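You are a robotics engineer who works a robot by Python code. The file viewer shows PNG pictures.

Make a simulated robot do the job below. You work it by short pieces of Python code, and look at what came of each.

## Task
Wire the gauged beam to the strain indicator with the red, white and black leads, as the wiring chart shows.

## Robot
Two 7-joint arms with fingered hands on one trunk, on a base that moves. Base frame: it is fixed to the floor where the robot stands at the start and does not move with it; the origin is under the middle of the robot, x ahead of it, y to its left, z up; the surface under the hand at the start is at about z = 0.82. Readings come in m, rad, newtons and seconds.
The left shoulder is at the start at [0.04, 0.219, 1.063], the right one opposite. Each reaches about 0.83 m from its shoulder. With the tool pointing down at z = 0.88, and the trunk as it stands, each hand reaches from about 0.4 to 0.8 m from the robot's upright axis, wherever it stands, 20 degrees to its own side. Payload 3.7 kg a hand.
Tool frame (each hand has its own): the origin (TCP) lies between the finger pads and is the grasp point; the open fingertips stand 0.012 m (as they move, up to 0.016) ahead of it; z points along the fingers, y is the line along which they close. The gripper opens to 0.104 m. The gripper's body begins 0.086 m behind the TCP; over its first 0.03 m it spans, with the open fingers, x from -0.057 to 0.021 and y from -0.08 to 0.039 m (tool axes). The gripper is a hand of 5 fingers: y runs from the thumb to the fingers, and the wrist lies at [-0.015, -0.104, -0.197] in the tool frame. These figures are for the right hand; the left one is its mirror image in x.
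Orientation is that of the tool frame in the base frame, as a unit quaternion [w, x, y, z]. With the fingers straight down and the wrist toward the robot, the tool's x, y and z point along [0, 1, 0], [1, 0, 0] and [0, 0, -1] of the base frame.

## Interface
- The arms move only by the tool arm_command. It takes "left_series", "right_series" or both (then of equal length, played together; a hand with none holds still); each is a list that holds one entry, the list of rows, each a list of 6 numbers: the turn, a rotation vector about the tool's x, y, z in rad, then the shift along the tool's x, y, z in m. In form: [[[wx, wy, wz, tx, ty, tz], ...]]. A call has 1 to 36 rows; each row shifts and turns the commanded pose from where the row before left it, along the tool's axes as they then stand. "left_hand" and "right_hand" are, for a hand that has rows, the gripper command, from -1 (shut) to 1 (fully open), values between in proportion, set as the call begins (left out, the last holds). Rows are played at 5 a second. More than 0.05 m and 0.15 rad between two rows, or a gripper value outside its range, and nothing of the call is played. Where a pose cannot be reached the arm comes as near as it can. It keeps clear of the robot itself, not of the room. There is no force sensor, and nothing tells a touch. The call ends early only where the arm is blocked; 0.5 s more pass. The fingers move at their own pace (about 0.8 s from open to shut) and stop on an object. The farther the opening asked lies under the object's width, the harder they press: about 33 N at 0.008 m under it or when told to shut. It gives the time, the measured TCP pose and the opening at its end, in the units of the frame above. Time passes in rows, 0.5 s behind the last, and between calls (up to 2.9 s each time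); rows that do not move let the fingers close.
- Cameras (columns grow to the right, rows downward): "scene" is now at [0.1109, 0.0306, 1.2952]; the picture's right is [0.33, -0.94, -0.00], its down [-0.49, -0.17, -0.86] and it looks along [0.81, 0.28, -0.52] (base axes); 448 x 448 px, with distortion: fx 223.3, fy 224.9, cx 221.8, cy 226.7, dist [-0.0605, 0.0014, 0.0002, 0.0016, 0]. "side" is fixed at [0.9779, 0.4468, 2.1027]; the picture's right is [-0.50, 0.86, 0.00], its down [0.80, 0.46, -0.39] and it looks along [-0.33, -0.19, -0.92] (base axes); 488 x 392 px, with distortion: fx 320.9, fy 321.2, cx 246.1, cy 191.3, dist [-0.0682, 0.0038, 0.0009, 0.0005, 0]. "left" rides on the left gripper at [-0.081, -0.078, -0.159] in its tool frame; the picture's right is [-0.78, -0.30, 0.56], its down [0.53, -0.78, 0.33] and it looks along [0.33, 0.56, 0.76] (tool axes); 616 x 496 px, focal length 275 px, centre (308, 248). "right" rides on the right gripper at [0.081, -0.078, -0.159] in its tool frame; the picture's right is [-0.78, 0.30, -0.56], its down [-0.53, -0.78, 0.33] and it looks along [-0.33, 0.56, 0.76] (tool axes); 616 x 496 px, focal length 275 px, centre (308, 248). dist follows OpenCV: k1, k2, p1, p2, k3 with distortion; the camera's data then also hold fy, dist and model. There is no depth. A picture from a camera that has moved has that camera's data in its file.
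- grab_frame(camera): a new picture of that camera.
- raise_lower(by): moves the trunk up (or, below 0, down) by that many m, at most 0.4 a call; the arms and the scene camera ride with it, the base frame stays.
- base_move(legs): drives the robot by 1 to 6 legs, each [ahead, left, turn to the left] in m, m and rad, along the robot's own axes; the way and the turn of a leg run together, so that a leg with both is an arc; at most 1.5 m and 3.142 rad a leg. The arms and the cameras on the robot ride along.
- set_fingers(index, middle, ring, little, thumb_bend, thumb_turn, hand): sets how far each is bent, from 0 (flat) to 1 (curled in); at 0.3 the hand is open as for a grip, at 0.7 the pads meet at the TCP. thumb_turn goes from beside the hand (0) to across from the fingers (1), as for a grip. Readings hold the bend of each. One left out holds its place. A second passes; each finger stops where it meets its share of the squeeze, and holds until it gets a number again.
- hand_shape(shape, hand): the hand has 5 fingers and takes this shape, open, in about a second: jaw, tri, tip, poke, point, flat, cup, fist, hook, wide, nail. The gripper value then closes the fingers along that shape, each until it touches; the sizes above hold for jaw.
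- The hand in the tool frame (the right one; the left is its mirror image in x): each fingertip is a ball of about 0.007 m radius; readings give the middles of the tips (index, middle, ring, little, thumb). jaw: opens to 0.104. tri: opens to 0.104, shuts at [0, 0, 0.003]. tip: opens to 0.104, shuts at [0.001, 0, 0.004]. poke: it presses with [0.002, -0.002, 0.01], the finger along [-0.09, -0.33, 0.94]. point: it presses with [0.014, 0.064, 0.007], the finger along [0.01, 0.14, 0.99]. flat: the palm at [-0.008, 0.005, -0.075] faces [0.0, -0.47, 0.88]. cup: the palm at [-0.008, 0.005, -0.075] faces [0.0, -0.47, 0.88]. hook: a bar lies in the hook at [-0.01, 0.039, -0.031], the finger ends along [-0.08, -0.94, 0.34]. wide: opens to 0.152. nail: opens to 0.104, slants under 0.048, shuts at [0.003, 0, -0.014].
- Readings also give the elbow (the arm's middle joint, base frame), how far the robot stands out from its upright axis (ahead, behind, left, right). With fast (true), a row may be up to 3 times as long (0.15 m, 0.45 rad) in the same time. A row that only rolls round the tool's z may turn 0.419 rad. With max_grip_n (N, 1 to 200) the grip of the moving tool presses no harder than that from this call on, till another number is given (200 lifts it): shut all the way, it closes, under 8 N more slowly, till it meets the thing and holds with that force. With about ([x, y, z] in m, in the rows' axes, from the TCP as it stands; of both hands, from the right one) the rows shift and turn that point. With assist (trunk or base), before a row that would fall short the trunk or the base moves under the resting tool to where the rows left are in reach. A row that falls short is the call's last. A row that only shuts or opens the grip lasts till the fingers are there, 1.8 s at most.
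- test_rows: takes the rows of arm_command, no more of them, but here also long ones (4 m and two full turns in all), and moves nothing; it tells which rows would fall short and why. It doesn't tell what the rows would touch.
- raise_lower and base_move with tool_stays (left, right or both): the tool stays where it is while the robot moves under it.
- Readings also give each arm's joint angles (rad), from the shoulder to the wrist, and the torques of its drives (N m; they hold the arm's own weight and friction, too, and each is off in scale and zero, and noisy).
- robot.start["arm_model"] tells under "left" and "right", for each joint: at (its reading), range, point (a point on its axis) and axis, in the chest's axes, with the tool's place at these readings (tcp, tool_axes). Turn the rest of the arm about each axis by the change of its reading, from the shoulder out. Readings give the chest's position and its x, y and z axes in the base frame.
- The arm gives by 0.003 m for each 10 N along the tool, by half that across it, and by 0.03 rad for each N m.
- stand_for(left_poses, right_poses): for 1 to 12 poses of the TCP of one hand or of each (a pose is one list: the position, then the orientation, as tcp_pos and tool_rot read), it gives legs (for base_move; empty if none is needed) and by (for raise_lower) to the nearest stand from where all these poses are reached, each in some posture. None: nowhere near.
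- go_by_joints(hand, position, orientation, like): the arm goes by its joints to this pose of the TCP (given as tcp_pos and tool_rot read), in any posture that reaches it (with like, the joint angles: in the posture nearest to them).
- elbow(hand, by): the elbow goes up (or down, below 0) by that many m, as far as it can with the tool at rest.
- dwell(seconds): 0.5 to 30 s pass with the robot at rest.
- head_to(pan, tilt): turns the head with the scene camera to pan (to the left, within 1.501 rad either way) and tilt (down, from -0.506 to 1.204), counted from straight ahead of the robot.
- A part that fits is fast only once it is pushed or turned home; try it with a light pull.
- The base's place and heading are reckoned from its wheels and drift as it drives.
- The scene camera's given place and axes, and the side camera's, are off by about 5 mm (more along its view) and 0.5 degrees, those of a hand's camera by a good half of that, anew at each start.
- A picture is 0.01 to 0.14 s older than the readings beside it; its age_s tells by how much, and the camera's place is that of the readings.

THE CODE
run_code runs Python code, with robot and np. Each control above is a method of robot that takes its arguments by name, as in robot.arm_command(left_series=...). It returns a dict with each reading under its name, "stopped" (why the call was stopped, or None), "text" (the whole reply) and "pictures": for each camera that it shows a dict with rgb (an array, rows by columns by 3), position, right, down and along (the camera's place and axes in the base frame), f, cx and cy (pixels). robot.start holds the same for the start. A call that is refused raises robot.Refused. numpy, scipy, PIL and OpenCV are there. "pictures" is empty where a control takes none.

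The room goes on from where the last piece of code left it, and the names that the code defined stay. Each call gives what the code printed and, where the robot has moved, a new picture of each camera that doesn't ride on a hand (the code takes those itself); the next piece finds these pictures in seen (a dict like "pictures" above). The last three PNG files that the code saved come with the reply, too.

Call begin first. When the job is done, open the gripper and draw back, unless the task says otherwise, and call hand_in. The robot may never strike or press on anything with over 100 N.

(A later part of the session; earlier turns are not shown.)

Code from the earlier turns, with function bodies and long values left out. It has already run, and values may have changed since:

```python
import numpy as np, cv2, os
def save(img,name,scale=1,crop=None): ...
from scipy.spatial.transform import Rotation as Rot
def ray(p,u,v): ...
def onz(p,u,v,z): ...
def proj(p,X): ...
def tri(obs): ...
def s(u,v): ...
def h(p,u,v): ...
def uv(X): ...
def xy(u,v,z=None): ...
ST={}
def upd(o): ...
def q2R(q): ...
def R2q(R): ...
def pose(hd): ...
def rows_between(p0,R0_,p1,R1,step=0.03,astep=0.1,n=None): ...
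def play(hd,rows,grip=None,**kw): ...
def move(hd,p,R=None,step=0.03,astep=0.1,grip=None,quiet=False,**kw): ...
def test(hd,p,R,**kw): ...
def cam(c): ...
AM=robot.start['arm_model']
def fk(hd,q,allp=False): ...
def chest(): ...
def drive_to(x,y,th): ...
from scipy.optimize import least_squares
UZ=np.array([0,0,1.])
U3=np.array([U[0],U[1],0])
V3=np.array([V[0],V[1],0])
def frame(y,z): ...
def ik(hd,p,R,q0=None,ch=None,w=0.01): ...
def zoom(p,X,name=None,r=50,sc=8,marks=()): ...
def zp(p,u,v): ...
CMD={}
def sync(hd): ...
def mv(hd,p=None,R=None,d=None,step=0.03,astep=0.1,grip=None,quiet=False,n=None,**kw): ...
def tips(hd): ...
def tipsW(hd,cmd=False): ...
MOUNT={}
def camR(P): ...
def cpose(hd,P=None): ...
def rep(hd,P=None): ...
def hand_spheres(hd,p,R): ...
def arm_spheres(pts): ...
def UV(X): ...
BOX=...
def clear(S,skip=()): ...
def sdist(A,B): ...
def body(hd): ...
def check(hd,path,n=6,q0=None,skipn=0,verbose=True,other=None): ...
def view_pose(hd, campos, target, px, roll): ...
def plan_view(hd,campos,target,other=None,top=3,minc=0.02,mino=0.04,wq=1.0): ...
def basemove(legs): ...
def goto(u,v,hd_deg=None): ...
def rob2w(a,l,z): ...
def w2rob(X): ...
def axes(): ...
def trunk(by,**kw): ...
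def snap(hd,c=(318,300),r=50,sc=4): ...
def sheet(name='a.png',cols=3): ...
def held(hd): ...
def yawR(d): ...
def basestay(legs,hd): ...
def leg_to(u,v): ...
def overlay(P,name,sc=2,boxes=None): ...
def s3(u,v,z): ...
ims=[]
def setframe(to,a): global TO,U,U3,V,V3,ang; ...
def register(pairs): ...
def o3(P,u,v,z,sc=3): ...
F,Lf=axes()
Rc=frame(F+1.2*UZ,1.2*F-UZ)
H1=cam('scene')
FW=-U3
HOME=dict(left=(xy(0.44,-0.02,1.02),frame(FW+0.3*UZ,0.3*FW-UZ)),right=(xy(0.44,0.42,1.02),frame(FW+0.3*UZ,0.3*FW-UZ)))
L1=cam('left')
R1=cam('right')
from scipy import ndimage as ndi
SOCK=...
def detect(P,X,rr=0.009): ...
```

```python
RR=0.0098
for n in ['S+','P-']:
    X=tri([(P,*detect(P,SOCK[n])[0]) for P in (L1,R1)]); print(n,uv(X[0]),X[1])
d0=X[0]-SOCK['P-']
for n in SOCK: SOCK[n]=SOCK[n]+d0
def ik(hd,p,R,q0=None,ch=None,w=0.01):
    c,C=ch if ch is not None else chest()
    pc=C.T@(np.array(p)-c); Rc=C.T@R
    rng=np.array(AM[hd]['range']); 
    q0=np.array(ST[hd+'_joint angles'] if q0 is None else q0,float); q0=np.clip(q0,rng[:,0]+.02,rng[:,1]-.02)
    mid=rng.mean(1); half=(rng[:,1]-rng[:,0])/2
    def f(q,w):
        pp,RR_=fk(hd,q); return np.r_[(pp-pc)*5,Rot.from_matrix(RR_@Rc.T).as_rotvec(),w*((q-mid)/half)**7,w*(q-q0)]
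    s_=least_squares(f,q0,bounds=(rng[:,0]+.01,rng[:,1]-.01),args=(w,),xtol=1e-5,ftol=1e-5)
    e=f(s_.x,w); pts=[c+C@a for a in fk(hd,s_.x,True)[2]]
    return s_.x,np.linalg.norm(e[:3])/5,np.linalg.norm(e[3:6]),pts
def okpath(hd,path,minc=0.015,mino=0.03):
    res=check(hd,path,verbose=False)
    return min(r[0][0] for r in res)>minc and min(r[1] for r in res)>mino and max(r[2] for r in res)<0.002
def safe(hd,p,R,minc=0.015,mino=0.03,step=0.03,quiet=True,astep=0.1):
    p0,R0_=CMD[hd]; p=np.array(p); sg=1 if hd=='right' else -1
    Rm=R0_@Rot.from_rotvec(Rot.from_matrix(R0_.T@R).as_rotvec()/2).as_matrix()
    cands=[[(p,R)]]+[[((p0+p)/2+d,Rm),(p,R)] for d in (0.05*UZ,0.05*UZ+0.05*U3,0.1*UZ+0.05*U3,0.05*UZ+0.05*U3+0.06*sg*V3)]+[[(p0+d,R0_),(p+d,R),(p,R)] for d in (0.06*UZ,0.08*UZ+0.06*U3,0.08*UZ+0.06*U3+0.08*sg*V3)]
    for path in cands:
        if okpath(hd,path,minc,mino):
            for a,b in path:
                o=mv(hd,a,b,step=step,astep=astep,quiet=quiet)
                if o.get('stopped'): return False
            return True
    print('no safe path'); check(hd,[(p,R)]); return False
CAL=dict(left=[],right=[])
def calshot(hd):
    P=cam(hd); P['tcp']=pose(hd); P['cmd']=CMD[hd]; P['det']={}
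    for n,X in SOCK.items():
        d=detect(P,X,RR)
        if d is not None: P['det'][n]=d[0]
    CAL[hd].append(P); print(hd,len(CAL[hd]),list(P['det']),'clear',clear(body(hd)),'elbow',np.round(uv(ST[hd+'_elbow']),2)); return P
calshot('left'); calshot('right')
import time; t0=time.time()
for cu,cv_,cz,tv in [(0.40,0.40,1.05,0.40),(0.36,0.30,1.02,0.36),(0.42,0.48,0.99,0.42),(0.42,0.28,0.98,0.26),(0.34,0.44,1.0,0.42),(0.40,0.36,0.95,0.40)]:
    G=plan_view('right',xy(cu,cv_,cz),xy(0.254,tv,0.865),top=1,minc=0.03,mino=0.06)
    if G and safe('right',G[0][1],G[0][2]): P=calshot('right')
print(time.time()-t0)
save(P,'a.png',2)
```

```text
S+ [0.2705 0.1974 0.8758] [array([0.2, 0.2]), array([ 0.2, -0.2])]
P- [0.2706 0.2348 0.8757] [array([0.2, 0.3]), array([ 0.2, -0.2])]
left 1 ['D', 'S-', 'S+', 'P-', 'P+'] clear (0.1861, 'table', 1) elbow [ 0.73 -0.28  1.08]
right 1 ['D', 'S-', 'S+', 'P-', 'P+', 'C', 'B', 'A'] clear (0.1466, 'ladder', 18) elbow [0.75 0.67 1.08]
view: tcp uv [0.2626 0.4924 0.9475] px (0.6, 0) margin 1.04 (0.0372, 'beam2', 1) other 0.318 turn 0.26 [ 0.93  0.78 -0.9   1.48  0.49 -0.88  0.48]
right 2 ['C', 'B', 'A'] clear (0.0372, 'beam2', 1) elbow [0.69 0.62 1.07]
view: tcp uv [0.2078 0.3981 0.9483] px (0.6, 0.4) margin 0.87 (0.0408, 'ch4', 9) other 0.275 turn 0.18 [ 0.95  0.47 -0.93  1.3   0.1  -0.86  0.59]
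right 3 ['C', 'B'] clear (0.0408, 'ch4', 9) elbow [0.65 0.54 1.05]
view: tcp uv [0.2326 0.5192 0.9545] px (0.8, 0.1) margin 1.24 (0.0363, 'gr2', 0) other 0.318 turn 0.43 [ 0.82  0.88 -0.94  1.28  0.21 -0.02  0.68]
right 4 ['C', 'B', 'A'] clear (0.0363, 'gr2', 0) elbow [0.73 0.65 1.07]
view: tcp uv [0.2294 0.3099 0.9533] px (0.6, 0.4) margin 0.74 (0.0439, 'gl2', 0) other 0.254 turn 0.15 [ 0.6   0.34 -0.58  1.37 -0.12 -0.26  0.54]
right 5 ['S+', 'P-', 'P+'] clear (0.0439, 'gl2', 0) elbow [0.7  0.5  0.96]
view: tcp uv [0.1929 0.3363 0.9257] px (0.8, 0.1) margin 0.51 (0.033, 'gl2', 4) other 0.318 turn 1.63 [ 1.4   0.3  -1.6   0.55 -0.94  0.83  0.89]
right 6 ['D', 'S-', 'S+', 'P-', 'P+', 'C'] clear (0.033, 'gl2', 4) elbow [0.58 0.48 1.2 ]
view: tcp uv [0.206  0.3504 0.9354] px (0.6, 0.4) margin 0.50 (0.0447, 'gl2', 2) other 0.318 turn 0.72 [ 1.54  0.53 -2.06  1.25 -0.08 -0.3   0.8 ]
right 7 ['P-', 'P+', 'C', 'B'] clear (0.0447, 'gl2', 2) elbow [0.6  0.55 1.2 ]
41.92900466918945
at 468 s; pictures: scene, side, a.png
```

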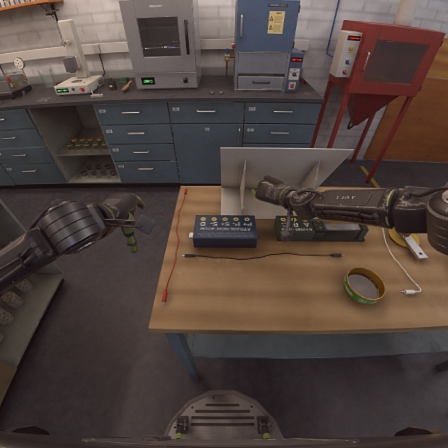

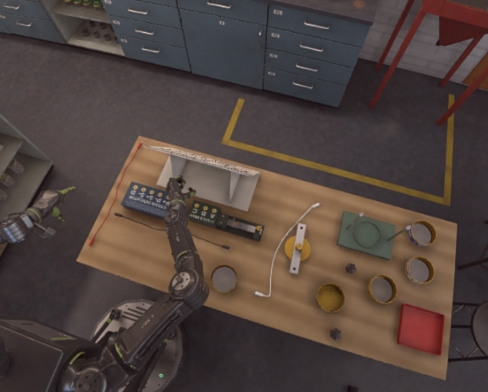

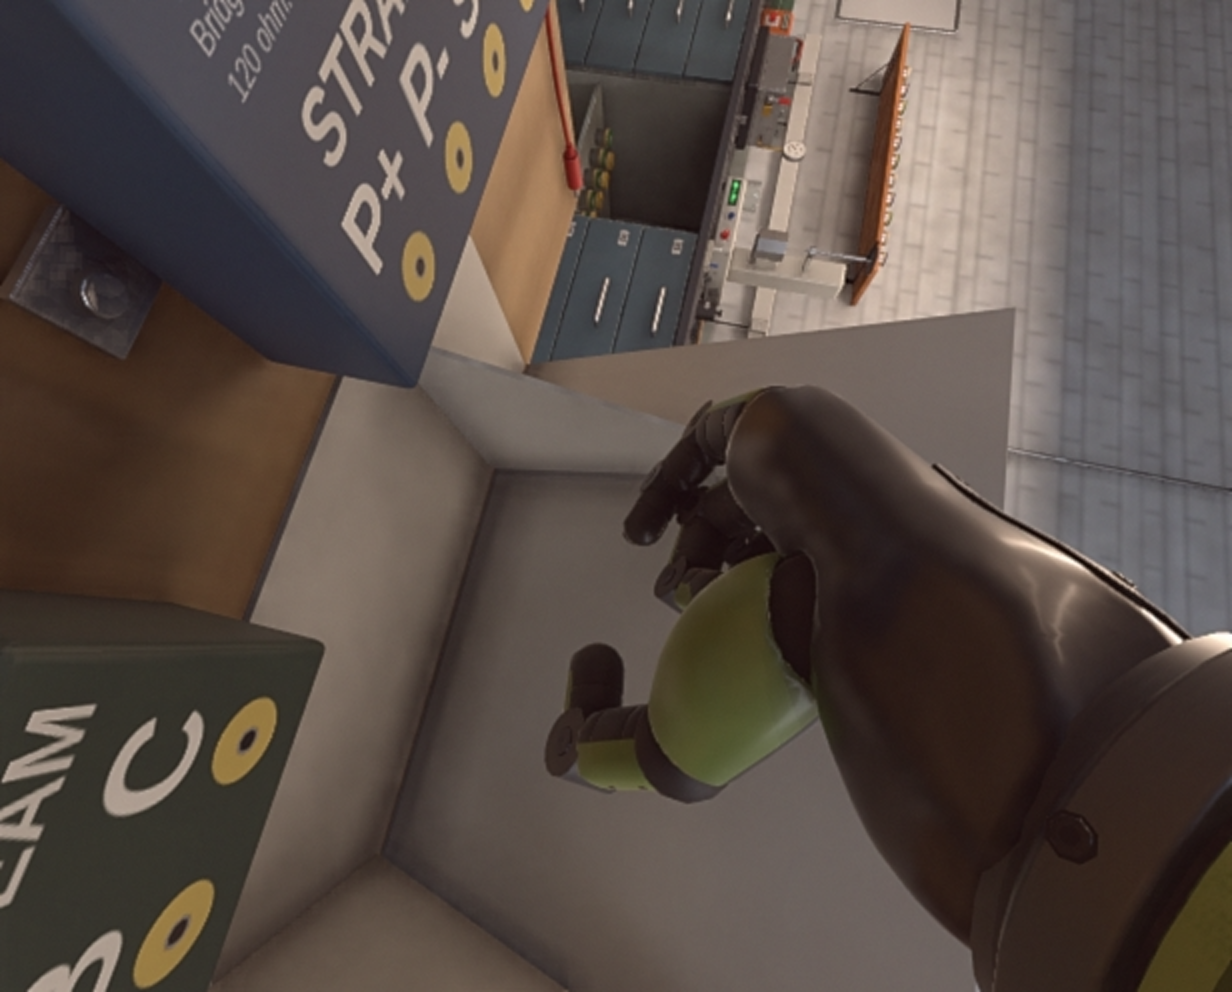

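```python
def trisock(views):
    out={}
    for n in SOCK:
        ob=[(P,*P['det'][n]) for P in views if n in P['det']]
        if len(ob)>=2: out[n]=tri(ob)
    return out
T_=trisock(CAL['right']+CAL['left'])
for n,(X,e) in T_.items(): print(n,uv(X),len(e),np.abs(e).max()); SOCK[n]=X
register([((0.254,v),SOCK[n]) for n,v in zip(['D','S-','S+','P-','P+','C','B','A'],[0.122,0.161,0.199,0.237,0.276,0.404,0.442,0.481])])
FW=-U3; LW=-V3
HOME=dict(left=(xy(0.42,-0.06,1.02),frame(FW+0.3*UZ,0.3*FW-UZ)),right=(xy(0.42,0.56,1.02),frame(FW+0.3*UZ,0.3*FW-UZ)))
mv('right',d=0.06*U3+0.04*UZ,quiet=True)
print(safe('right',*HOME['right'])); calshot('right')
for cu,cv_,cz,tv in [(0.44,0.16,1.05,0.2),(0.42,0.26,1.06,0.28),(0.44,0.10,0.99,0.16),(0.46,0.30,0.99,0.36),(0.38,0.12,1.02,0.16),(0.42,0.18,0.96,0.16)]:
    G=plan_view('left',xy(cu,cv_,cz),xy(0.254,tv,0.875),top=1,minc=0.04,mino=0.06)
    if G and safe('left',G[0][1],G[0][2],minc=0.025): P=calshot('left')
save(P,'a.png',2)
print(safe('left',*HOME['left'])); calshot('left')
```

```text
D [0.2646 0.1231 0.8721] 3 3.8
S- [0.2735 0.1611 0.8826] 3 2.5
S+ [0.2745 0.1993 0.8804] 4 15.0
P- [0.2648 0.2369 0.8687] 5 6.9
P+ [0.2647 0.2755 0.8683] 5 5.9
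C [0.2666 0.4013 0.8674] 6 11.1
B [0.2699 0.4377 0.8702] 5 13.9
A [0.2645 0.4761 0.866 ] 3 2.0
shift [ 0.0163 -0.0035] turn 0.47 res [[-0.005, 0.001], [0.004, 0.002], [0.005, 0.003], [-0.004, 0.001], [-0.003, 0.0], [-0.0, -0.001], [0.004, -0.002], [-0.001, -0.004]]
True
right 8 ['P+', 'C', 'B', 'A'] clear (0.111, 'ladder', 19) elbow [0.83 0.72 1.21]
view: tcp uv [0.3293 0.0548 0.9292] px (0.6, -0.4) margin 0.57 (0.0578, 'ind', 1) other 0.283 turn 0.19 [ 0.97  0.51 -1.1   1.74  0.26 -1.43  0.95]
left 2 ['D', 'S-', 'S+', 'P-', 'P+'] clear (0.0578, 'ind', 1) elbow [ 0.63 -0.17  1.04]
view: tcp uv [0.2907 0.1728 0.9434] px (0.6, 0) margin 0.62 (0.0592, 'ind', 1) other 0.201 turn 0.25 [ 0.96  0.22 -1.11  1.53  0.01 -1.33  1.15]
left 3 ['D', 'S-', 'S+', 'P-', 'P+'] clear (0.0592, 'ind', 1) elbow [ 0.61 -0.08  1.04]
view: tcp uv [0.306  0.0158 0.8766] px (0.6, -0.4) margin 0.83 (0.0403, 'table', 1) other 0.318 turn 0.05 [ 0.79  0.66 -1.1   1.68  0.05 -1.    1.15]
left 4 ['D', 'S-', 'S+'] clear (0.0403, 'table', 1) elbow [ 0.68 -0.21  1.02]
view: tcp uv [0.2815 0.248  0.9321] px (0.6, 0) margin 0.55 (0.0441, 'ind', 1) other 0.195 turn 0.40 [ 0.85  0.15 -1.22  1.41 -0.48 -0.96  1.31]
left 5 ['D', 'S-', 'P-', 'P+', 'C', 'B'] clear (0.0441, 'ind', 1) elbow [ 0.63 -0.06  1.  ]
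view: tcp uv [0.2032 0.1003 0.9407] px (0.6, 0.4) margin 0.90 (0.0558, 'ind', 1) other 0.318 turn 0.20 [ 1.04  0.49 -1.25  1.26 -0.07 -0.39  1.33]
left 6 ['D', 'S-', 'S+', 'P-'] clear (0.0558, 'ind', 1) elbow [ 0.63 -0.16  1.06]
view: tcp uv [0.241  0.1033 0.9567] px (0.6, 0.4) margin 0.81 (0.0642, 'ind', 7) other 0.315 turn 0.49 [ 0.81  0.41 -1.19  1.44 -0.87 -0.89  1.6 ]
left 7 ['D', 'S-', 'S+'] clear (0.0642, 'ind', 7) elbow [ 0.67 -0.12  0.97]
True
left 8 ['D', 'S-', 'S+', 'P-'] clear (0.1941, 'table', 1) elbow [ 0.74 -0.3   1.08]
at 503 s; pictures: scene, side, a.png
```

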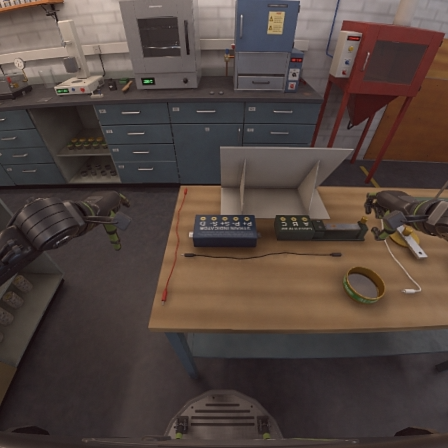

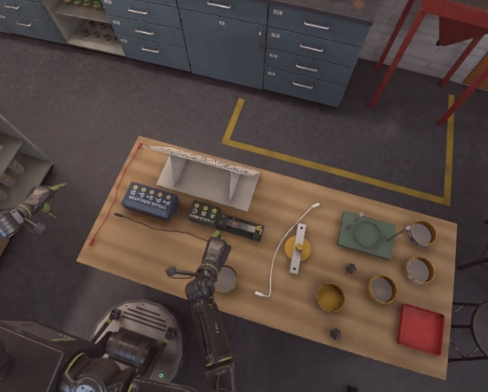

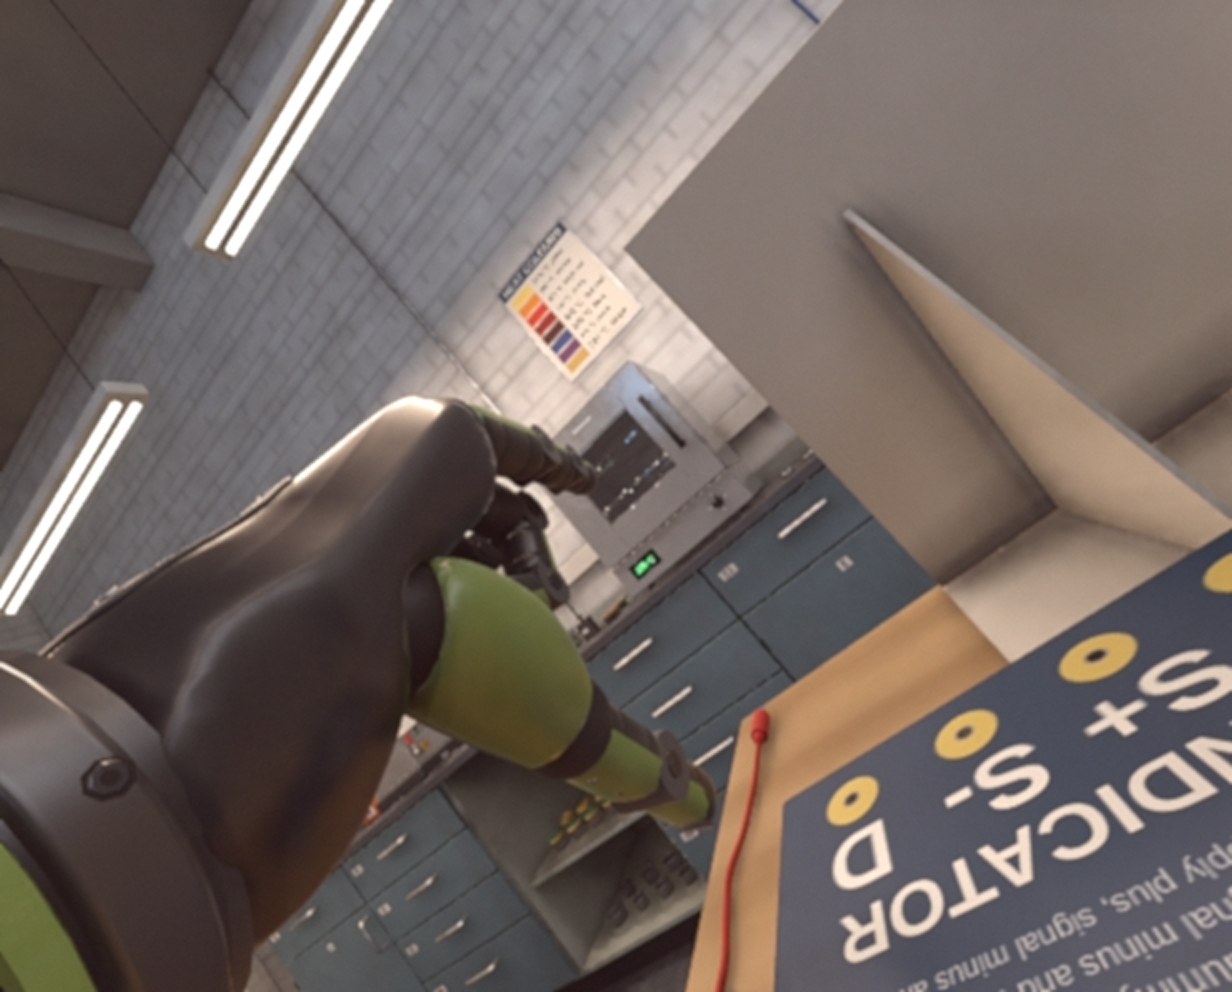

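```python
NAMES=['D','S-','S+','P-','P+','C','B','A']
CORR={hd:np.zeros(7) for hd in CAL}
def corrected(P,c,dv=np.zeros(6)):
    R=camR(P); u_,_,vt=np.linalg.svd(R); R=u_@vt
    Rn=Rot.from_rotvec(dv[3:]).as_matrix()@R@Rot.from_rotvec(c[3:6]).as_matrix()
    Q={k:v for k,v in P.items()}; Q.update(position=P['position']+R@c[:3]+dv[:3],right=Rn[:,0],down=Rn[:,1],along=Rn[:,2],f=P['f']*(1+c[6])); return Q
def bundle(verbose=True):
    views=[(hd,P) for hd in ['left','right'] for P in CAL[hd]]
    def unpack(x):
        X={}
        for i,n in enumerate(NAMES): X[n]=x[3*i:3*i+3]
        return X,dict(left=x[24:31],right=x[31:38]),x[38:].reshape(-1,6)
    def f(x,detail=False):
        X,c,dv=unpack(x); r=[];D=[]
        for (hd,P),d in zip(views,dv):
            Q=corrected(P,c[hd],d)
            for n,p in P['det'].items():
                e=proj(Q,X[n])-p; r+=list(e/0.3); D.append((hd,n,np.round(e,1)))
            r+=list(d[:3]/0.0009)+list(d[3:]/0.0012)
        for hd in c: r+=list(c[hd][:3]/0.003)+list(c[hd][3:6]/0.006)+[c[hd][6]/0.005]
        for grp in (NAMES[:5],NAMES[5:]):
            for a,b,c_ in zip(grp,grp[1:],grp[2:]): r+=list((X[a]-2*X[b]+X[c_])/0.0001)
            r.append((X[grp[0]][2]-X[grp[-1]][2])/0.0003)
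        return D if detail else np.array(r)
    x0=np.r_[np.concatenate([SOCK[n] for n in NAMES]),CORR['left'],CORR['right'],np.zeros(6*len(views))]
    s_=least_squares(f,x0,loss='soft_l1',f_scale=2.0,x_scale=0.001,max_nfev=40)
    X,c,dv=unpack(s_.x)
    if verbose:
        for n in NAMES: print(n,uv(X[n]))
        print({k:(np.round(v[:3]*1000,1),np.round(np.rad2deg(v[3:6]),2),round(v[6],4)) for k,v in c.items()})
        print(np.round(dv[:,:3]*1000,1).tolist())
        D=f(s_.x,True); print('rms',np.sqrt(np.mean([e@e for _,_,e in D])),[d for d in D if np.abs(d[2]).max()>0.8])
    return X,c,dv
for n,v in zip(NAMES,[0.122,0.161,0.199,0.237,0.276,0.404,0.442,0.481]): SOCK[n]=xy(0.249,v,0.868)
import inspect
def detect(P,X,rr=0.0098):
    z=(X-P['position'])@P['along']
    if z<0.04: return None
    c=proj(P,X); r_=int(rr/z*P['f']*2.6)+5; u,v=np.round(c).astype(int); Hh,Ww=P['rgb'].shape[:2]
    if u<0 or v<0 or u>Ww or v>Hh: return None
    x0=max(0,u-r_);y0=max(0,v-r_); k=4
    im=cv2.resize(P['rgb'][y0:v+r_,x0:u+r_].astype(np.float32),None,fx=k,fy=k,interpolation=cv2.INTER_CUBIC)
    lum=im.mean(2); yel=(im[...,0]+im[...,1])/2-im[...,2]; gb=im[...,1]-im[...,2]
    core=gb>0.75*np.percentile(gb,98)
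    if core.sum()<10: return None
    hi=np.median(lum[core]); lo=np.percentile(lum,25)
    m=(lum>(hi+lo)/2)&(yel>0.1*lum); lab,n=ndi.label(ndi.binary_fill_holes(m))
    th=np.linspace(0,6.283,40); E=np.array([proj(P,X+rr*np.array([np.cos(t),np.sin(t),0])) for t in th]); Aexp=cv2.contourArea(E.astype(np.float32))
    best=None
    for i in range(1,n+1):
        mm=lab==i; A=mm.sum()/k/k
        if not 0.7<A/Aexp<1.35 or mm[0].any() or mm[-1].any() or mm[:,0].any() or mm[:,-1].any(): continue
        if np.median(gb[mm]/lum[mm])<0.33: continue
        cy,cx=ndi.center_of_mass(mm); p=np.array([x0+(cx+.5)/k-.5,y0+(cy+.5)/k-.5])
        cnt=max(cv2.findContours(mm.astype(np.uint8),cv2.RETR_EXTERNAL,cv2.CHAIN_APPROX_NONE)[0],key=len); el=cv2.fitEllipse(cnt)
        if abs(np.pi*el[1][0]*el[1][1]/4/mm.sum()-1)>0.12: continue
        p=p-((E.max(0)+E.min(0))/2-c)
        if best is None or np.linalg.norm(p-c)<np.linalg.norm(best[0]-c): best=(p,A/Aexp)
    return best
for it in range(2):
    for hd in CAL:
        for P in CAL[hd]:
            Q=corrected(P,CORR[hd]); P['det']={}
            for n in NAMES:
                d=detect(Q,SOCK[n])
                if d is not None: P['det'][n]=d[0]
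    print([[len(P['det']) for P in CAL[hd]] for hd in CAL])
    X,c,dv=bundle(); SOCK.update(X); CORR.update(c)
```

```text
[[5, 5, 5, 3, 6, 4, 3, 4], [8, 3, 2, 3, 3, 4, 4, 4]]
D [0.2457 0.126  0.8699]
S- [0.2465 0.164  0.8699]
S+ [0.2472 0.2019 0.8699]
P- [0.248  0.2398 0.87  ]
P+ [0.2487 0.2778 0.8701]
C [0.2503 0.4037 0.8698]
B [0.2509 0.4418 0.8698]
A [0.2515 0.4799 0.8698]
{'left': (array([ 1. , -1.9,  4.2]), array([-0.  ,  0.07,  0.07]), np.float64(0.002)), 'right': (array([1.6, 0.6, 7.6]), array([0.13, 0.17, 0.  ]), np.float64(-0.0042))}
[[0.7, -0.5, -1.1], [0.4, 1.9, 0.5], [-0.3, 0.1, 0.7], [0.2, -0.5, 0.3], [-0.5, -1.1, 0.3], [-0.2, 0.1, 0.1], [-1.1, 0.5, -0.6], [-0.2, 0.1, 0.1], [0.4, 0.2, -1.2], [0.3, 1.5, 0.3], [-0.4, 0.0, 0.3], [0.0, -0.0, -0.8], [-0.2, -0.5, 0.4], [0.2, -0.2, -0.8], [0.2, -0.7, 0.3], [0.3, -0.1, 0.7]]
rms 2.9541701393320614 [('left', 'S-', array([ 1.3, -2. ])), ('right', 'S+', array([ 21.5, -10.3]))]
[[5, 5, 5, 3, 6, 4, 3, 4], [8, 3, 2, 3, 3, 4, 4, 4]]
D [0.2458 0.126  0.8698]
S- [0.2465 0.1639 0.8698]
S+ [0.2472 0.2019 0.8699]
P- [0.248  0.2398 0.8699]
P+ [0.2487 0.2778 0.87  ]
C [0.2503 0.4037 0.8697]
B [0.2509 0.4418 0.8698]
A [0.2515 0.4799 0.8698]
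{'left': (array([ 1. , -1.8,  4.1]), array([-0.  ,  0.08,  0.07]), np.float64(0.0021)), 'right': (array([1.5, 0.6, 7.4]), array([ 0.12,  0.17, -0.  ]), np.float64(-0.0037))}
[[0.7, -0.5, -1.1], [0.4, 1.9, 0.5], [-0.3, 0.1, 0.7], [0.2, -0.5, 0.3], [-0.5, -1.1, 0.3], [-0.2, 0.1, 0.1], [-1.1, 0.5, -0.6], [-0.2, 0.1, 0.1], [0.4, 0.2, -1.1], [0.3, 1.5, 0.2], [-0.4, 0.0, 0.3], [0.0, -0.0, -0.8], [-0.2, -0.5, 0.4], [0.3, -0.2, -0.8], [0.2, -0.7, 0.3], [0.3, -0.1, 0.8]]
rms 2.9541701393320614 [('left', 'S-', array([ 1.3, -2. ])), ('right', 'S+', array([ 21.5, -10.3]))]
at 503 s; pictures: none, as the robot has not moved
```

```python
for hd in CAL:
    for P in CAL[hd]:
        Q=corrected(P,CORR[hd])
        for n in list(P['det']):
            if np.linalg.norm(proj(Q,SOCK[n])-P['det'][n])>8: print('drop',hd,n); del P['det'][n]
X,c,dv=bundle(); SOCK.update(X); CORR.update(c)
register([((0.254,v),SOCK[n]) for n,v in zip(NAMES,[0.122,0.160,0.198,0.236,0.274,0.400,0.438,0.476])])
FW=-U3; LW=-V3; print('robot',uv(ST['robot x, y, heading'][:2]))
def cam(c):
    P=robot.grab_frame(camera=c)['pictures'][c]
    if c in CORR:
        raw=P; P=corrected(P,CORR[c]); P['raw']=raw; P['cmd']=CMD[c]; P['tcp']=pose(c); P['hd']=c
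    return P
def cpose(hd,P=None):
    P=cam(hd) if P is None else P; P=P.get('raw',P)
    u_,_,vt=np.linalg.svd(camR(P)); R=(u_@vt)@MOUNT[hd][1].T
    return P['position']-R@MOUNT[hd][0],R
upd(robot.hand_shape(shape='tip',hand='right')); mv('right',grip=-0.4,n=3,quiet=True); mv('left',grip=-0.4,n=3,quiet=True)
H1=cam('scene'); overlay(H1,'c.png',3)
pb=xy(0.377,0.555,0.826)
print(safe('right',pb+0.05*V3+0.10*UZ+0.02*U3,frame(FW,-UZ)))
B1=cam('right'); zoom(B1,pb,'a.png',r=50,marks=[pb]); T=tipsW('right'); zoom(B1.copy(),CMD['right'][0],'b.png',r=50,marks=[T[0],T[4]])
```

```text
drop right S+
D [0.2461 0.1258 0.8699]
S- [0.2467 0.1637 0.8698]
S+ [0.2474 0.2017 0.8698]
P- [0.248  0.2397 0.8698]
P+ [0.2486 0.2777 0.8698]
C [0.2506 0.4036 0.8698]
B [0.2512 0.4417 0.8698]
A [0.2518 0.4797 0.8699]
{'left': (array([ 0.9, -1.9,  4. ]), array([-0.06,  0.06,  0.06]), np.float64(0.0017)), 'right': (array([ 2.1, -0. ,  7.2]), array([-0.01, -0.01, -0.04]), np.float64(-0.0007))}
[[0.6, -0.5, -1.1], [0.5, 1.8, 0.4], [-0.3, 0.2, 0.8], [0.3, -0.5, 0.3], [-0.5, -1.0, 0.4], [-0.3, 0.0, 0.0], [-1.1, 0.4, -0.5], [-0.2, 0.2, 0.1], [0.5, 0.4, -0.5], [0.5, 1.6, 0.2], [-0.2, 0.1, 0.2], [0.1, -0.1, -0.9], [-0.2, -0.4, 0.3], [0.2, -0.5, -1.1], [0.1, -0.6, 0.2], [-0.1, -0.3, 0.8]]
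rms 0.3243929241379491 [('left', 'S-', array([ 1.2, -2.1]))]
shift [-0.0098  0.0078] turn -0.92 res [[-0.0, 0.0], [-0.0, 0.0], [0.0, -0.0], [0.0, -0.0], [0.0, 0.0], [0.0, -0.0], [-0.0, -0.0], [-0.0, 0.0]]
robot [0.9241 0.1966]
True
a.png origin 156 225 scale 8
b.png origin 250 248 scale 8
at 512 s; pictures: scene, side, c.png, a.png, b.png
```

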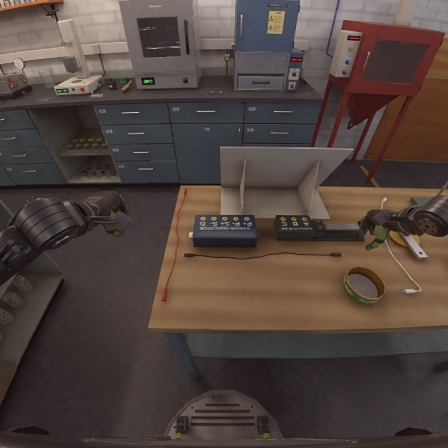

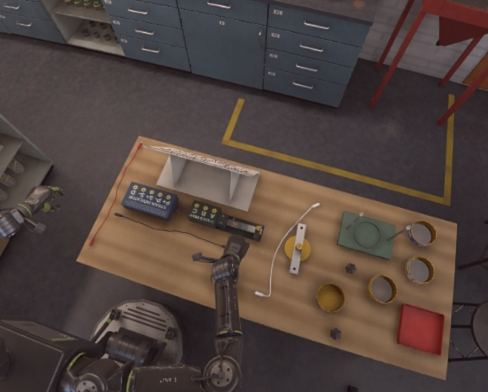

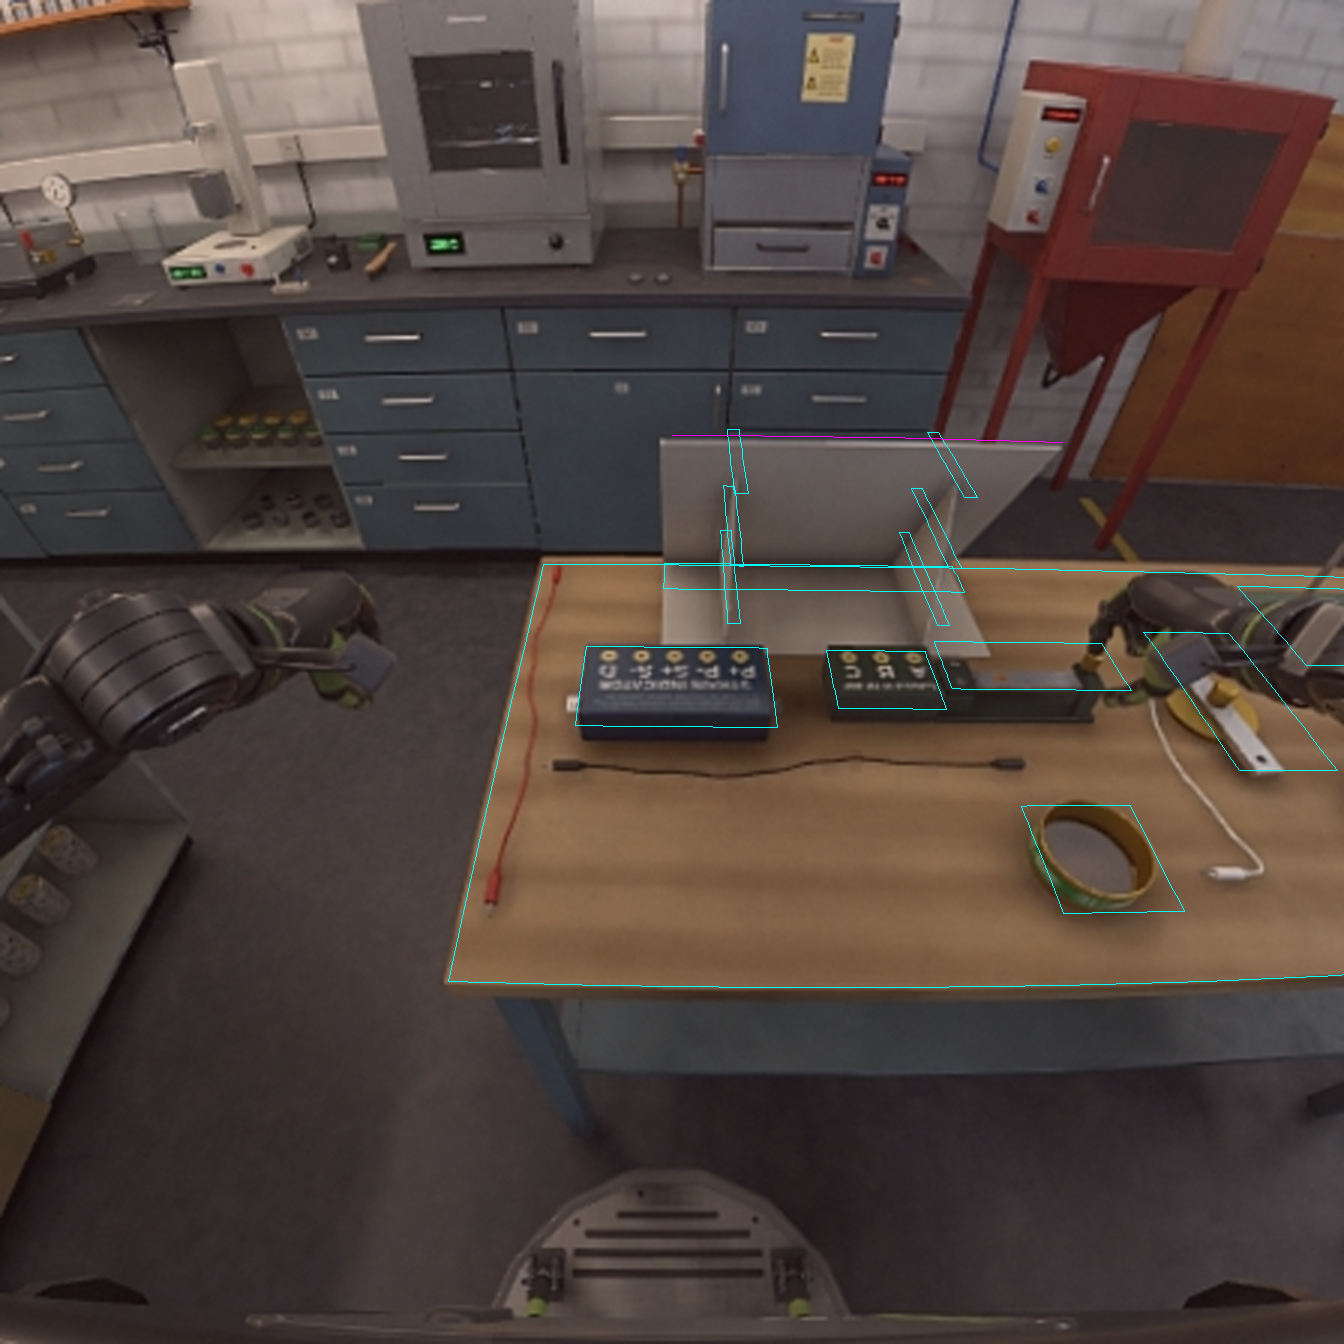

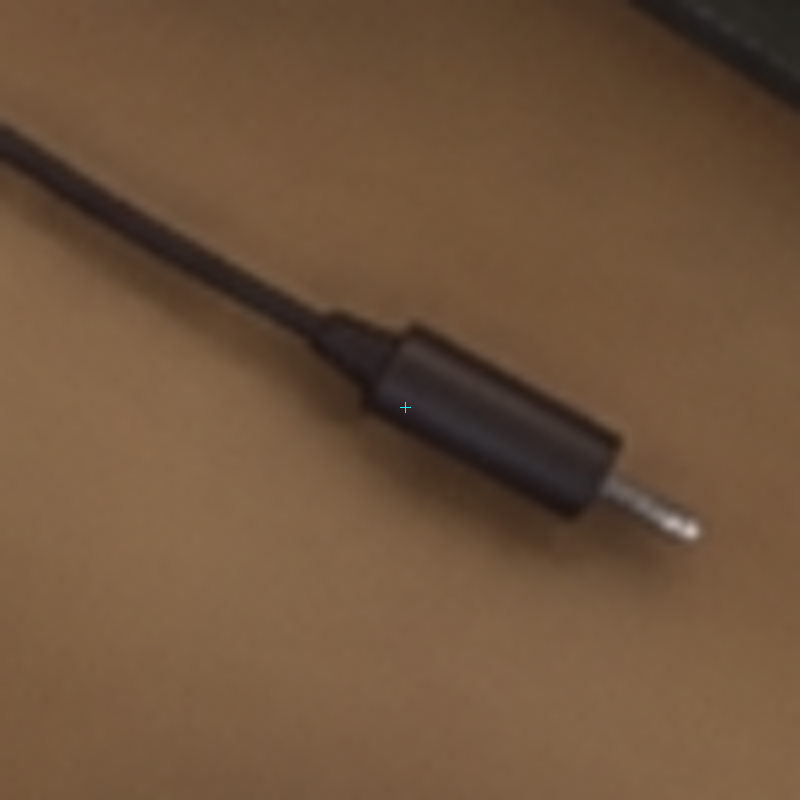

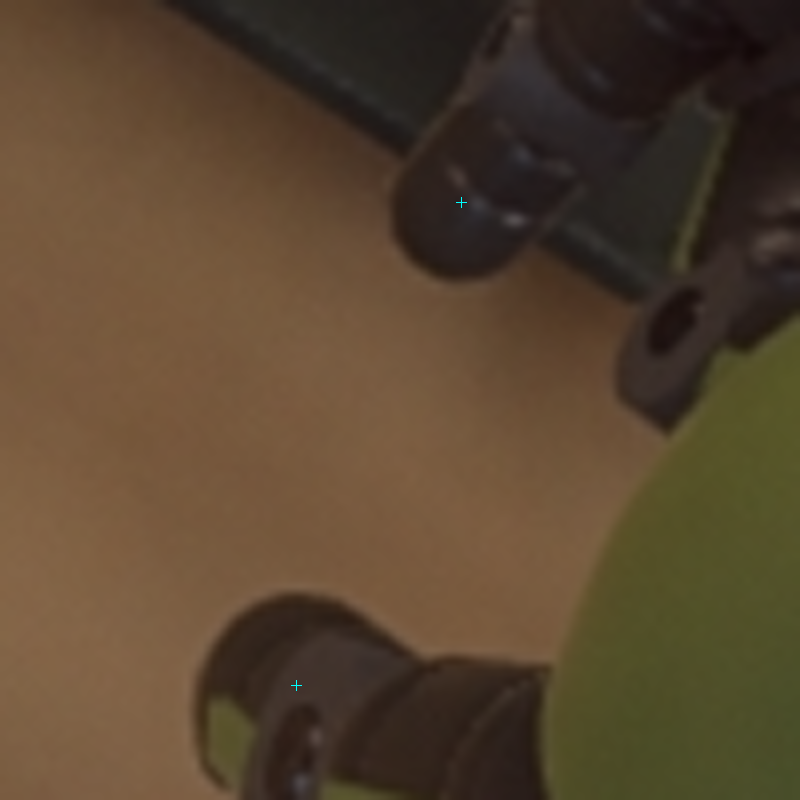

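```python
ZP=0.826
def plug_from(P,rear,front,tip=None):
    r_=onz(*zp(P,*rear),ZP); f_=onz(*zp(P,*front),ZP); t_=f_ if tip is None else onz(*zp(P,*tip),ZP)
    ax=(t_-r_)/np.linalg.norm(t_-r_); mid=(r_+f_)/2
    print('plug mid uv',uv(mid),'len %.4f pin %.4f'%(np.linalg.norm(f_-r_),np.linalg.norm(t_-f_)),'dir (0=fwd,+left) %.1f'%np.rad2deg(np.arctan2(ax@LW,ax@FW)))
    return mid,ax
SG=dict(right=1,left=-1)
def tiltR(hd,ax,th=45):
    t=np.deg2rad(th); return frame(SG[hd]*np.cross(UZ,ax),ax*np.cos(t)-UZ*np.sin(t))
PIN=np.array([0,0,0.0035])
def at(g,z,R): return np.array([g[0],g[1],z])-R@PIN
def snap(hd,c=None,r=45,sc=5,marks=()):
    P=cam(hd); rep(hd,P); ims.append(zoom(P,c if c is not None else ((302,302) if hd=='right' else (313,302)),r=r,sc=sc,marks=marks)); return P
mid,ax=plug_from(B1,(390,363),(600,478),(698,533))
print('dia',np.hypot(417-362,322-402)/8/B1['f']*((mid-B1['position'])@B1['along']))
g=mid-0.006*ax; Rg=tiltR('right',ax)
check('right',[(at(g,0.90,Rg),Rg),(at(g,0.85,Rg),Rg)]); check('right',[(at(g,0.85,Rg),Rg),(at(g,0.829,Rg),Rg)],skipn=2)
print(safe('right',at(g,0.87,Rg),Rg,minc=0.01))
ims=[]
mv('right',at(g,0.845,Rg),step=0.01,grip=-0.55); snap('right',marks=[g,mid-0.015*ax,mid+0.029*ax])
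for z in [0.834,0.830]:
    mv('right',at(g,z,Rg),step=0.006); snap('right',marks=[g,mid-0.015*ax,mid+0.029*ax])
sheet(); print(ST['right_joint angles'],uv(ST['right_elbow']),clear(body('right')[2:]))
```

```text
plug mid uv [0.3731 0.5649 0.826 ] len 0.0278 pin 0.0138 dir (0=fwd,+left) -89.7
dia 0.01147202325295038
  leg: clear (0.0247, 'beam2', 2) other 0.318 ikerr 0.0000 margin 0.50 q [ 1.49  0.83 -1.96  1.72  0.46 -1.43  0.97]
  leg: clear (0.0074, 'beam2', 3) other 0.318 ikerr 0.0000 margin 0.58 q [ 1.3   0.8  -1.85  1.63  0.35 -1.4   0.98]
  leg: clear (0.0074, 'beam2', 1) other 0.318 ikerr 0.0000 margin 0.50 q [ 1.37  0.78 -1.96  1.63  0.39 -1.38  1.03]
  leg: clear (0.0074, 'beam2', 1) other 0.318 ikerr 0.0000 margin 0.63 q [ 1.24  0.78 -1.84  1.58  0.31 -1.38  0.99]
True
right cmd [0.7362 0.2003 0.8475] err mm [-0.4 -0.8  1.3] deg [-0.3  0.1 -0.1] w 0.0224
   cam-derived err [0.9 2.1 1.7] [-0.24 -0.04 -0.06] tips [[0.0, 19.6, 4.1], [-0.1, -20.7, 2.6]] bend [0.6, 0.93, 0.95, 0.96, 0.62, 1.0] tq [16.22, 1.18, 3.67, -0.23]
right cmd [0.7362 0.2003 0.8365] err mm [0.  0.8 1.3] deg [-0.2  0.1 -0.2] w 0.0224
   cam-derived err [0.5 1.1 0.9] [-0.29  0.03 -0.08] tips [[0.0, 19.6, 4.1], [-0.1, -20.7, 2.6]] bend [0.6, 0.93, 0.95, 0.96, 0.62, 1.0] tq [16.94, 0.69, 3.76, -0.39]
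right cmd [0.7362 0.2003 0.8325] err mm [0.9 1.4 0.6] deg [-0.2  0.1 -0.2] w 0.0224
   cam-derived err [0.8 0.7 1.9] [-0.32 -0.02 -0.06] tips [[0.0, 19.6, 4.1], [-0.1, -20.7, 2.6]] bend [0.6, 0.93, 0.95, 0.96, 0.62, 1.0] tq [16.92, 0.14, 3.28, -0.42]
[1.454, 0.726, -2.15, 1.602, 0.431, -1.316, 1.168] [0.6292 0.6074 1.163 ] (0.0074, 'beam2', 1)
at 517 s; pictures: scene, side, a.png
```

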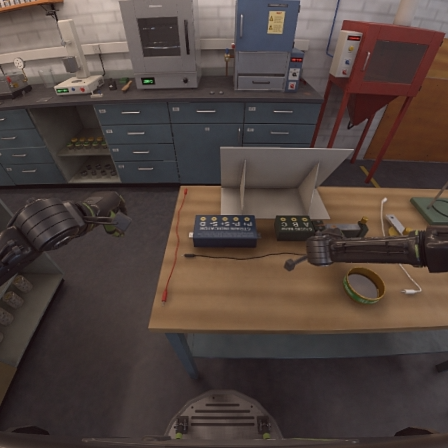

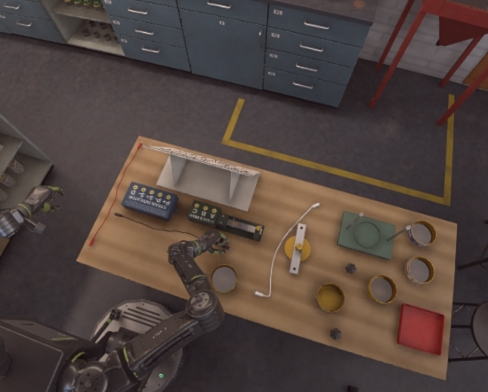

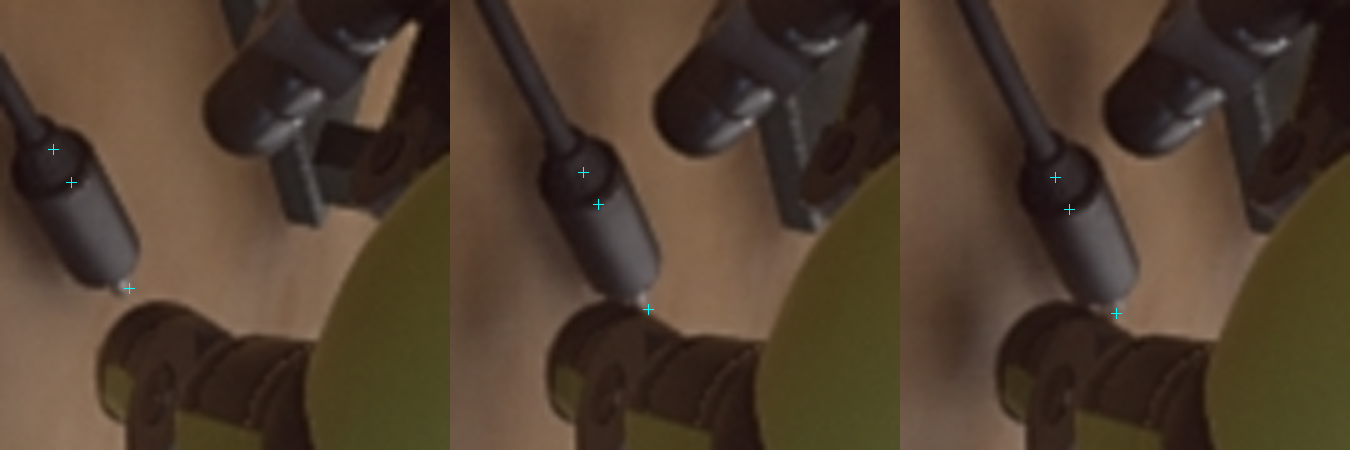

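```python
ims=[]
mv('right',grip=-0.68,n=3); 
for z in [0.8275,0.826,0.8245]:
    mv('right',at(g,z,Rg),step=0.006); snap('right')
mv('right',grip=-1,max_grip_n=6,n=6); snap('right')
mv('right',d=[0,0,0.024],step=0.008); snap('right')
upd(robot.dwell(seconds=20)); snap('right')
sheet()
```

```text
right cmd [0.7362 0.2003 0.8325] err mm [0.9 1.4 0.7] deg [-0.3  0.1 -0.1] w 0.0177
right cmd [0.7362 0.2003 0.83  ] err mm [0.8 2.2 1.1] deg [-0.3  0.1 -0.1] w 0.0153
   cam-derived err [0.3 0.5 1.6] [-0.26  0.01 -0.13] tips [[1.3, 14.1, 3.7], [0.2, -15.4, 3.4]] bend [0.63, 0.93, 0.95, 0.96, 0.64, 1.0] tq [16.16, 0.69, 3.98, 0.23]
right cmd [0.7362 0.2003 0.8285] err mm [0.3 1.3 1.9] deg [-0.2  0.3 -0.2] w 0.0153
   cam-derived err [-0.   1.2  2.8] [-0.25  0.12 -0.05] tips [[-0.4, 14.9, 4.3], [0.2, -15.4, 3.4]] bend [0.63, 0.93, 0.95, 0.96, 0.64, 1.0] tq [14.48, -0.14, 3.11, 0.36]
right cmd [0.7362 0.2003 0.827 ] err mm [0.  1.3 3.1] deg [-0.1  0.4 -0.2] w 0.0165
   cam-derived err [0.2 0.9 2.5] [-0.17  0.18 -0.1 ] tips [[-0.4, 14.9, 4.3], [-0.9, -16.8, 2.9]] bend [0.63, 0.93, 0.95, 0.96, 0.64, 1.0] tq [13.24, 0.72, 2.58, 0.01]
right cmd [0.7362 0.2003 0.827 ] err mm [-2.   0.6  4.2] deg [-0.3  0.6 -0.1] w 0.0069
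   cam-derived err [0.1 1.2 3.9] [-0.2   0.49  0.04] tips [[1.6, 11.7, 3.8], [-0.4, -10.2, 3.6]] bend [0.65, 0.97, 0.99, 1.0, 0.68, 1.0] tq [13.41, 1.02, 2.25, 1.16]
right cmd [0.7362 0.2003 0.851 ] err mm [0.1 1.2 0.9] deg [-0.3 -0.  -0.1] w 0.0028
   cam-derived err [3.  0.6 0.2] [-0.2  -0.03  0.1 ] tips [[1.8, 10.6, 5.7], [-0.3, -10.8, 3.9]] bend [0.65, 0.98, 1.0, 1.0, 0.69, 1.0] tq [16.71, 0.9, 3.79, 0.44]
   cam-derived err [ 2.9  0.7 -0.2] [-0.16 -0.04  0.04] tips [[1.8, 10.6, 5.7], [0.0, -11.0, 3.5]] bend [0.65, 0.97, 0.99, 1.0, 0.68, 1.0] tq [17.36, 0.69, 3.37, -0.08]
at 543 s; pictures: scene, side, a.png
```

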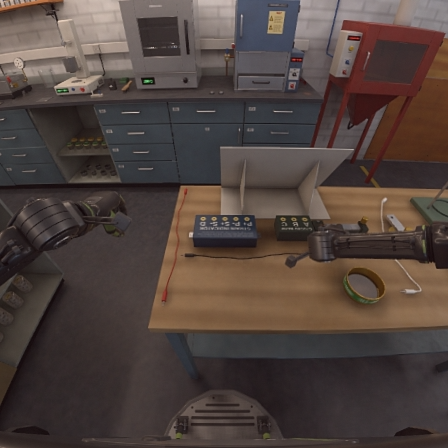

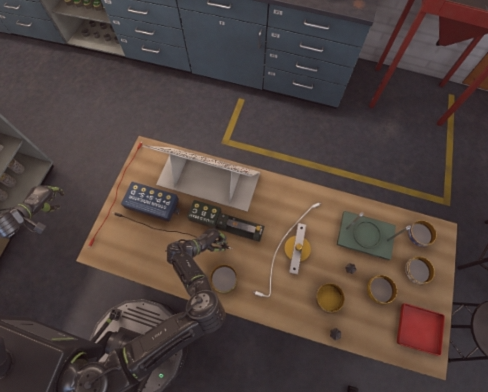

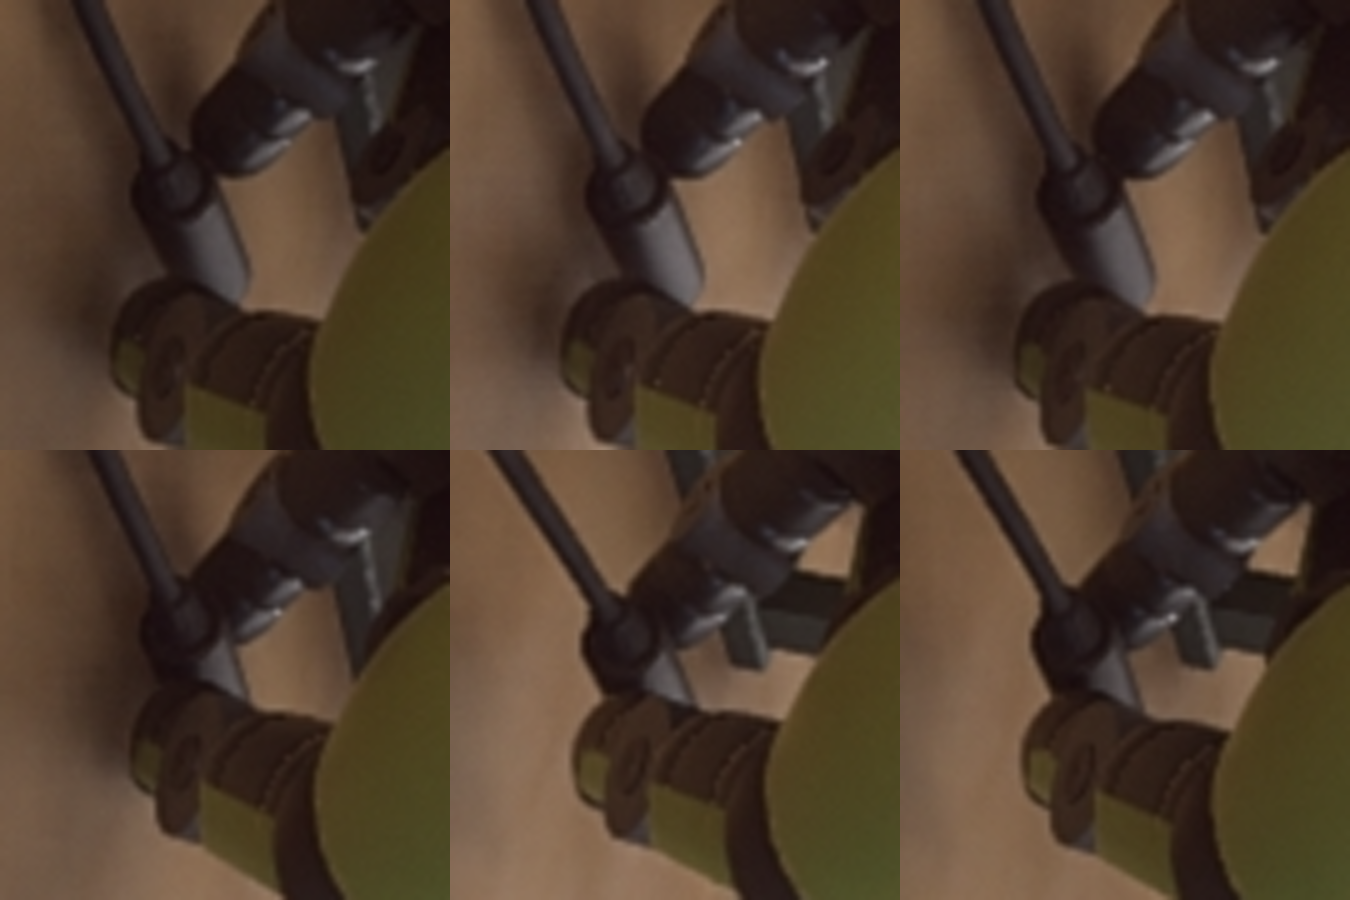

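```python
def insR(hd,yaw,th=45):
    y=yawR(-SG[hd]*yaw)@FW; t=np.deg2rad(th)
    return frame(y,SG[hd]*np.cross(UZ,y)*np.sin(t)-UZ*np.cos(t))
Ri=insR('right',30)
Rmid=frame(FW,-UZ)
path=[(at(xy(0.39,0.53),0.90,Rg),Rg),(at(xy(0.38,0.47),0.95,Rmid),Rmid),(at(xy(0.32,0.42),0.955,Ri),Ri),(at(SOCK['C'],0.935,Ri),Ri)]
res=check('right',path); check('right',[(at(SOCK['C'],0.89,Ri),Ri)],n=1)
ims=[]
for p,R in path:
    mv('right',p,R,step=0.015,astep=0.07); P=snap('right')
    if not held('right'): print('LOST'); break
sheet(cols=2); save(P,'b.png',2); save(cam('scene'),'c.png',5,(150,150,400,330))
```

```text
leg: clear (0.0102, 'beam2', 3) other 0.317 ikerr 0.0000 margin 0.47 q [ 1.43  0.81 -1.89  1.8   0.44 -1.54  0.99]
  leg: clear (0.043, 'beam2', 2) other 0.299 ikerr 0.0000 margin 0.54 q [ 1.45  1.06 -1.58  1.84  0.96 -1.04  0.96]
  leg: clear (0.0539, 'beam2', 5) other 0.318 ikerr 0.0000 margin 0.69 q [ 1.09  1.05 -1.33  1.77  0.61 -0.65  1.91]
  leg: clear (0.0398, 'beam2', 5) other 0.318 ikerr 0.0000 margin 0.79 q [ 1.14  0.84 -1.36  1.46  0.69 -0.58  1.79]
  leg: clear (0.0089, 'beam2', 9) other 0.318 ikerr 0.0000 margin 1.05 q [ 1.14  0.81 -1.49  1.38  0.56 -0.47  1.95]
right cmd [0.7585 0.1753 0.9025] err mm [ 1.4 -0.   0.6] deg [-0.3 -0.  -0.1] w 0.0051
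   cam-derived err [1.8 1.5 0.9] [-0.26 -0.   -0.02] tips [[1.8, 10.6, 5.7], [0.0, -11.0, 3.5]] bend [0.65, 0.97, 0.99, 1.0, 0.67, 1.0] tq [16.62, -1.13, 4.22, -0.14]
right cmd [0.7601 0.117  0.9535] err mm [-1.3  0.2  0.6] deg [-0.2 -0.  -0.3] w 0.0051
   cam-derived err [-0.3  1.8  0.5] [-0.24  0.   -0.15] tips [[1.8, 10.6, 5.7], [0.0, -11.0, 3.5]] bend [0.65, 0.97, 0.99, 1.0, 0.67, 1.0] tq [14.43, -0.91, 4.65, -0.08]
right cmd [0.7121 0.0583 0.9575] err mm [ 0.2 -0.1  2.1] deg [-0.2  0.   0.2] w 0.0051
   cam-derived err [-0.8  0.7  1.2] [-0.1   0.05  0.15] tips [[1.8, 10.6, 5.7], [0.0, -11.0, 3.5]] bend [0.65, 0.97, 0.99, 1.0, 0.67, 1.0] tq [14.05, 1.77, 5.11, 1.57]
right cmd [0.6515 0.0254 0.9375] err mm [-1.4  0.8  0.9] deg [-0.  -0.2 -0.2] w 0.0051
   cam-derived err [-2.1  1.5  1.2] [-0.02  0.1  -0.07] tips [[1.8, 10.6, 5.7], [0.0, -11.0, 3.5]] bend [0.65, 0.97, 0.99, 1.0, 0.67, 1.0] tq [17.25, 1.06, 5.15, 1.23]
at 553 s; pictures: scene, side, a.png, b.png, c.png
```

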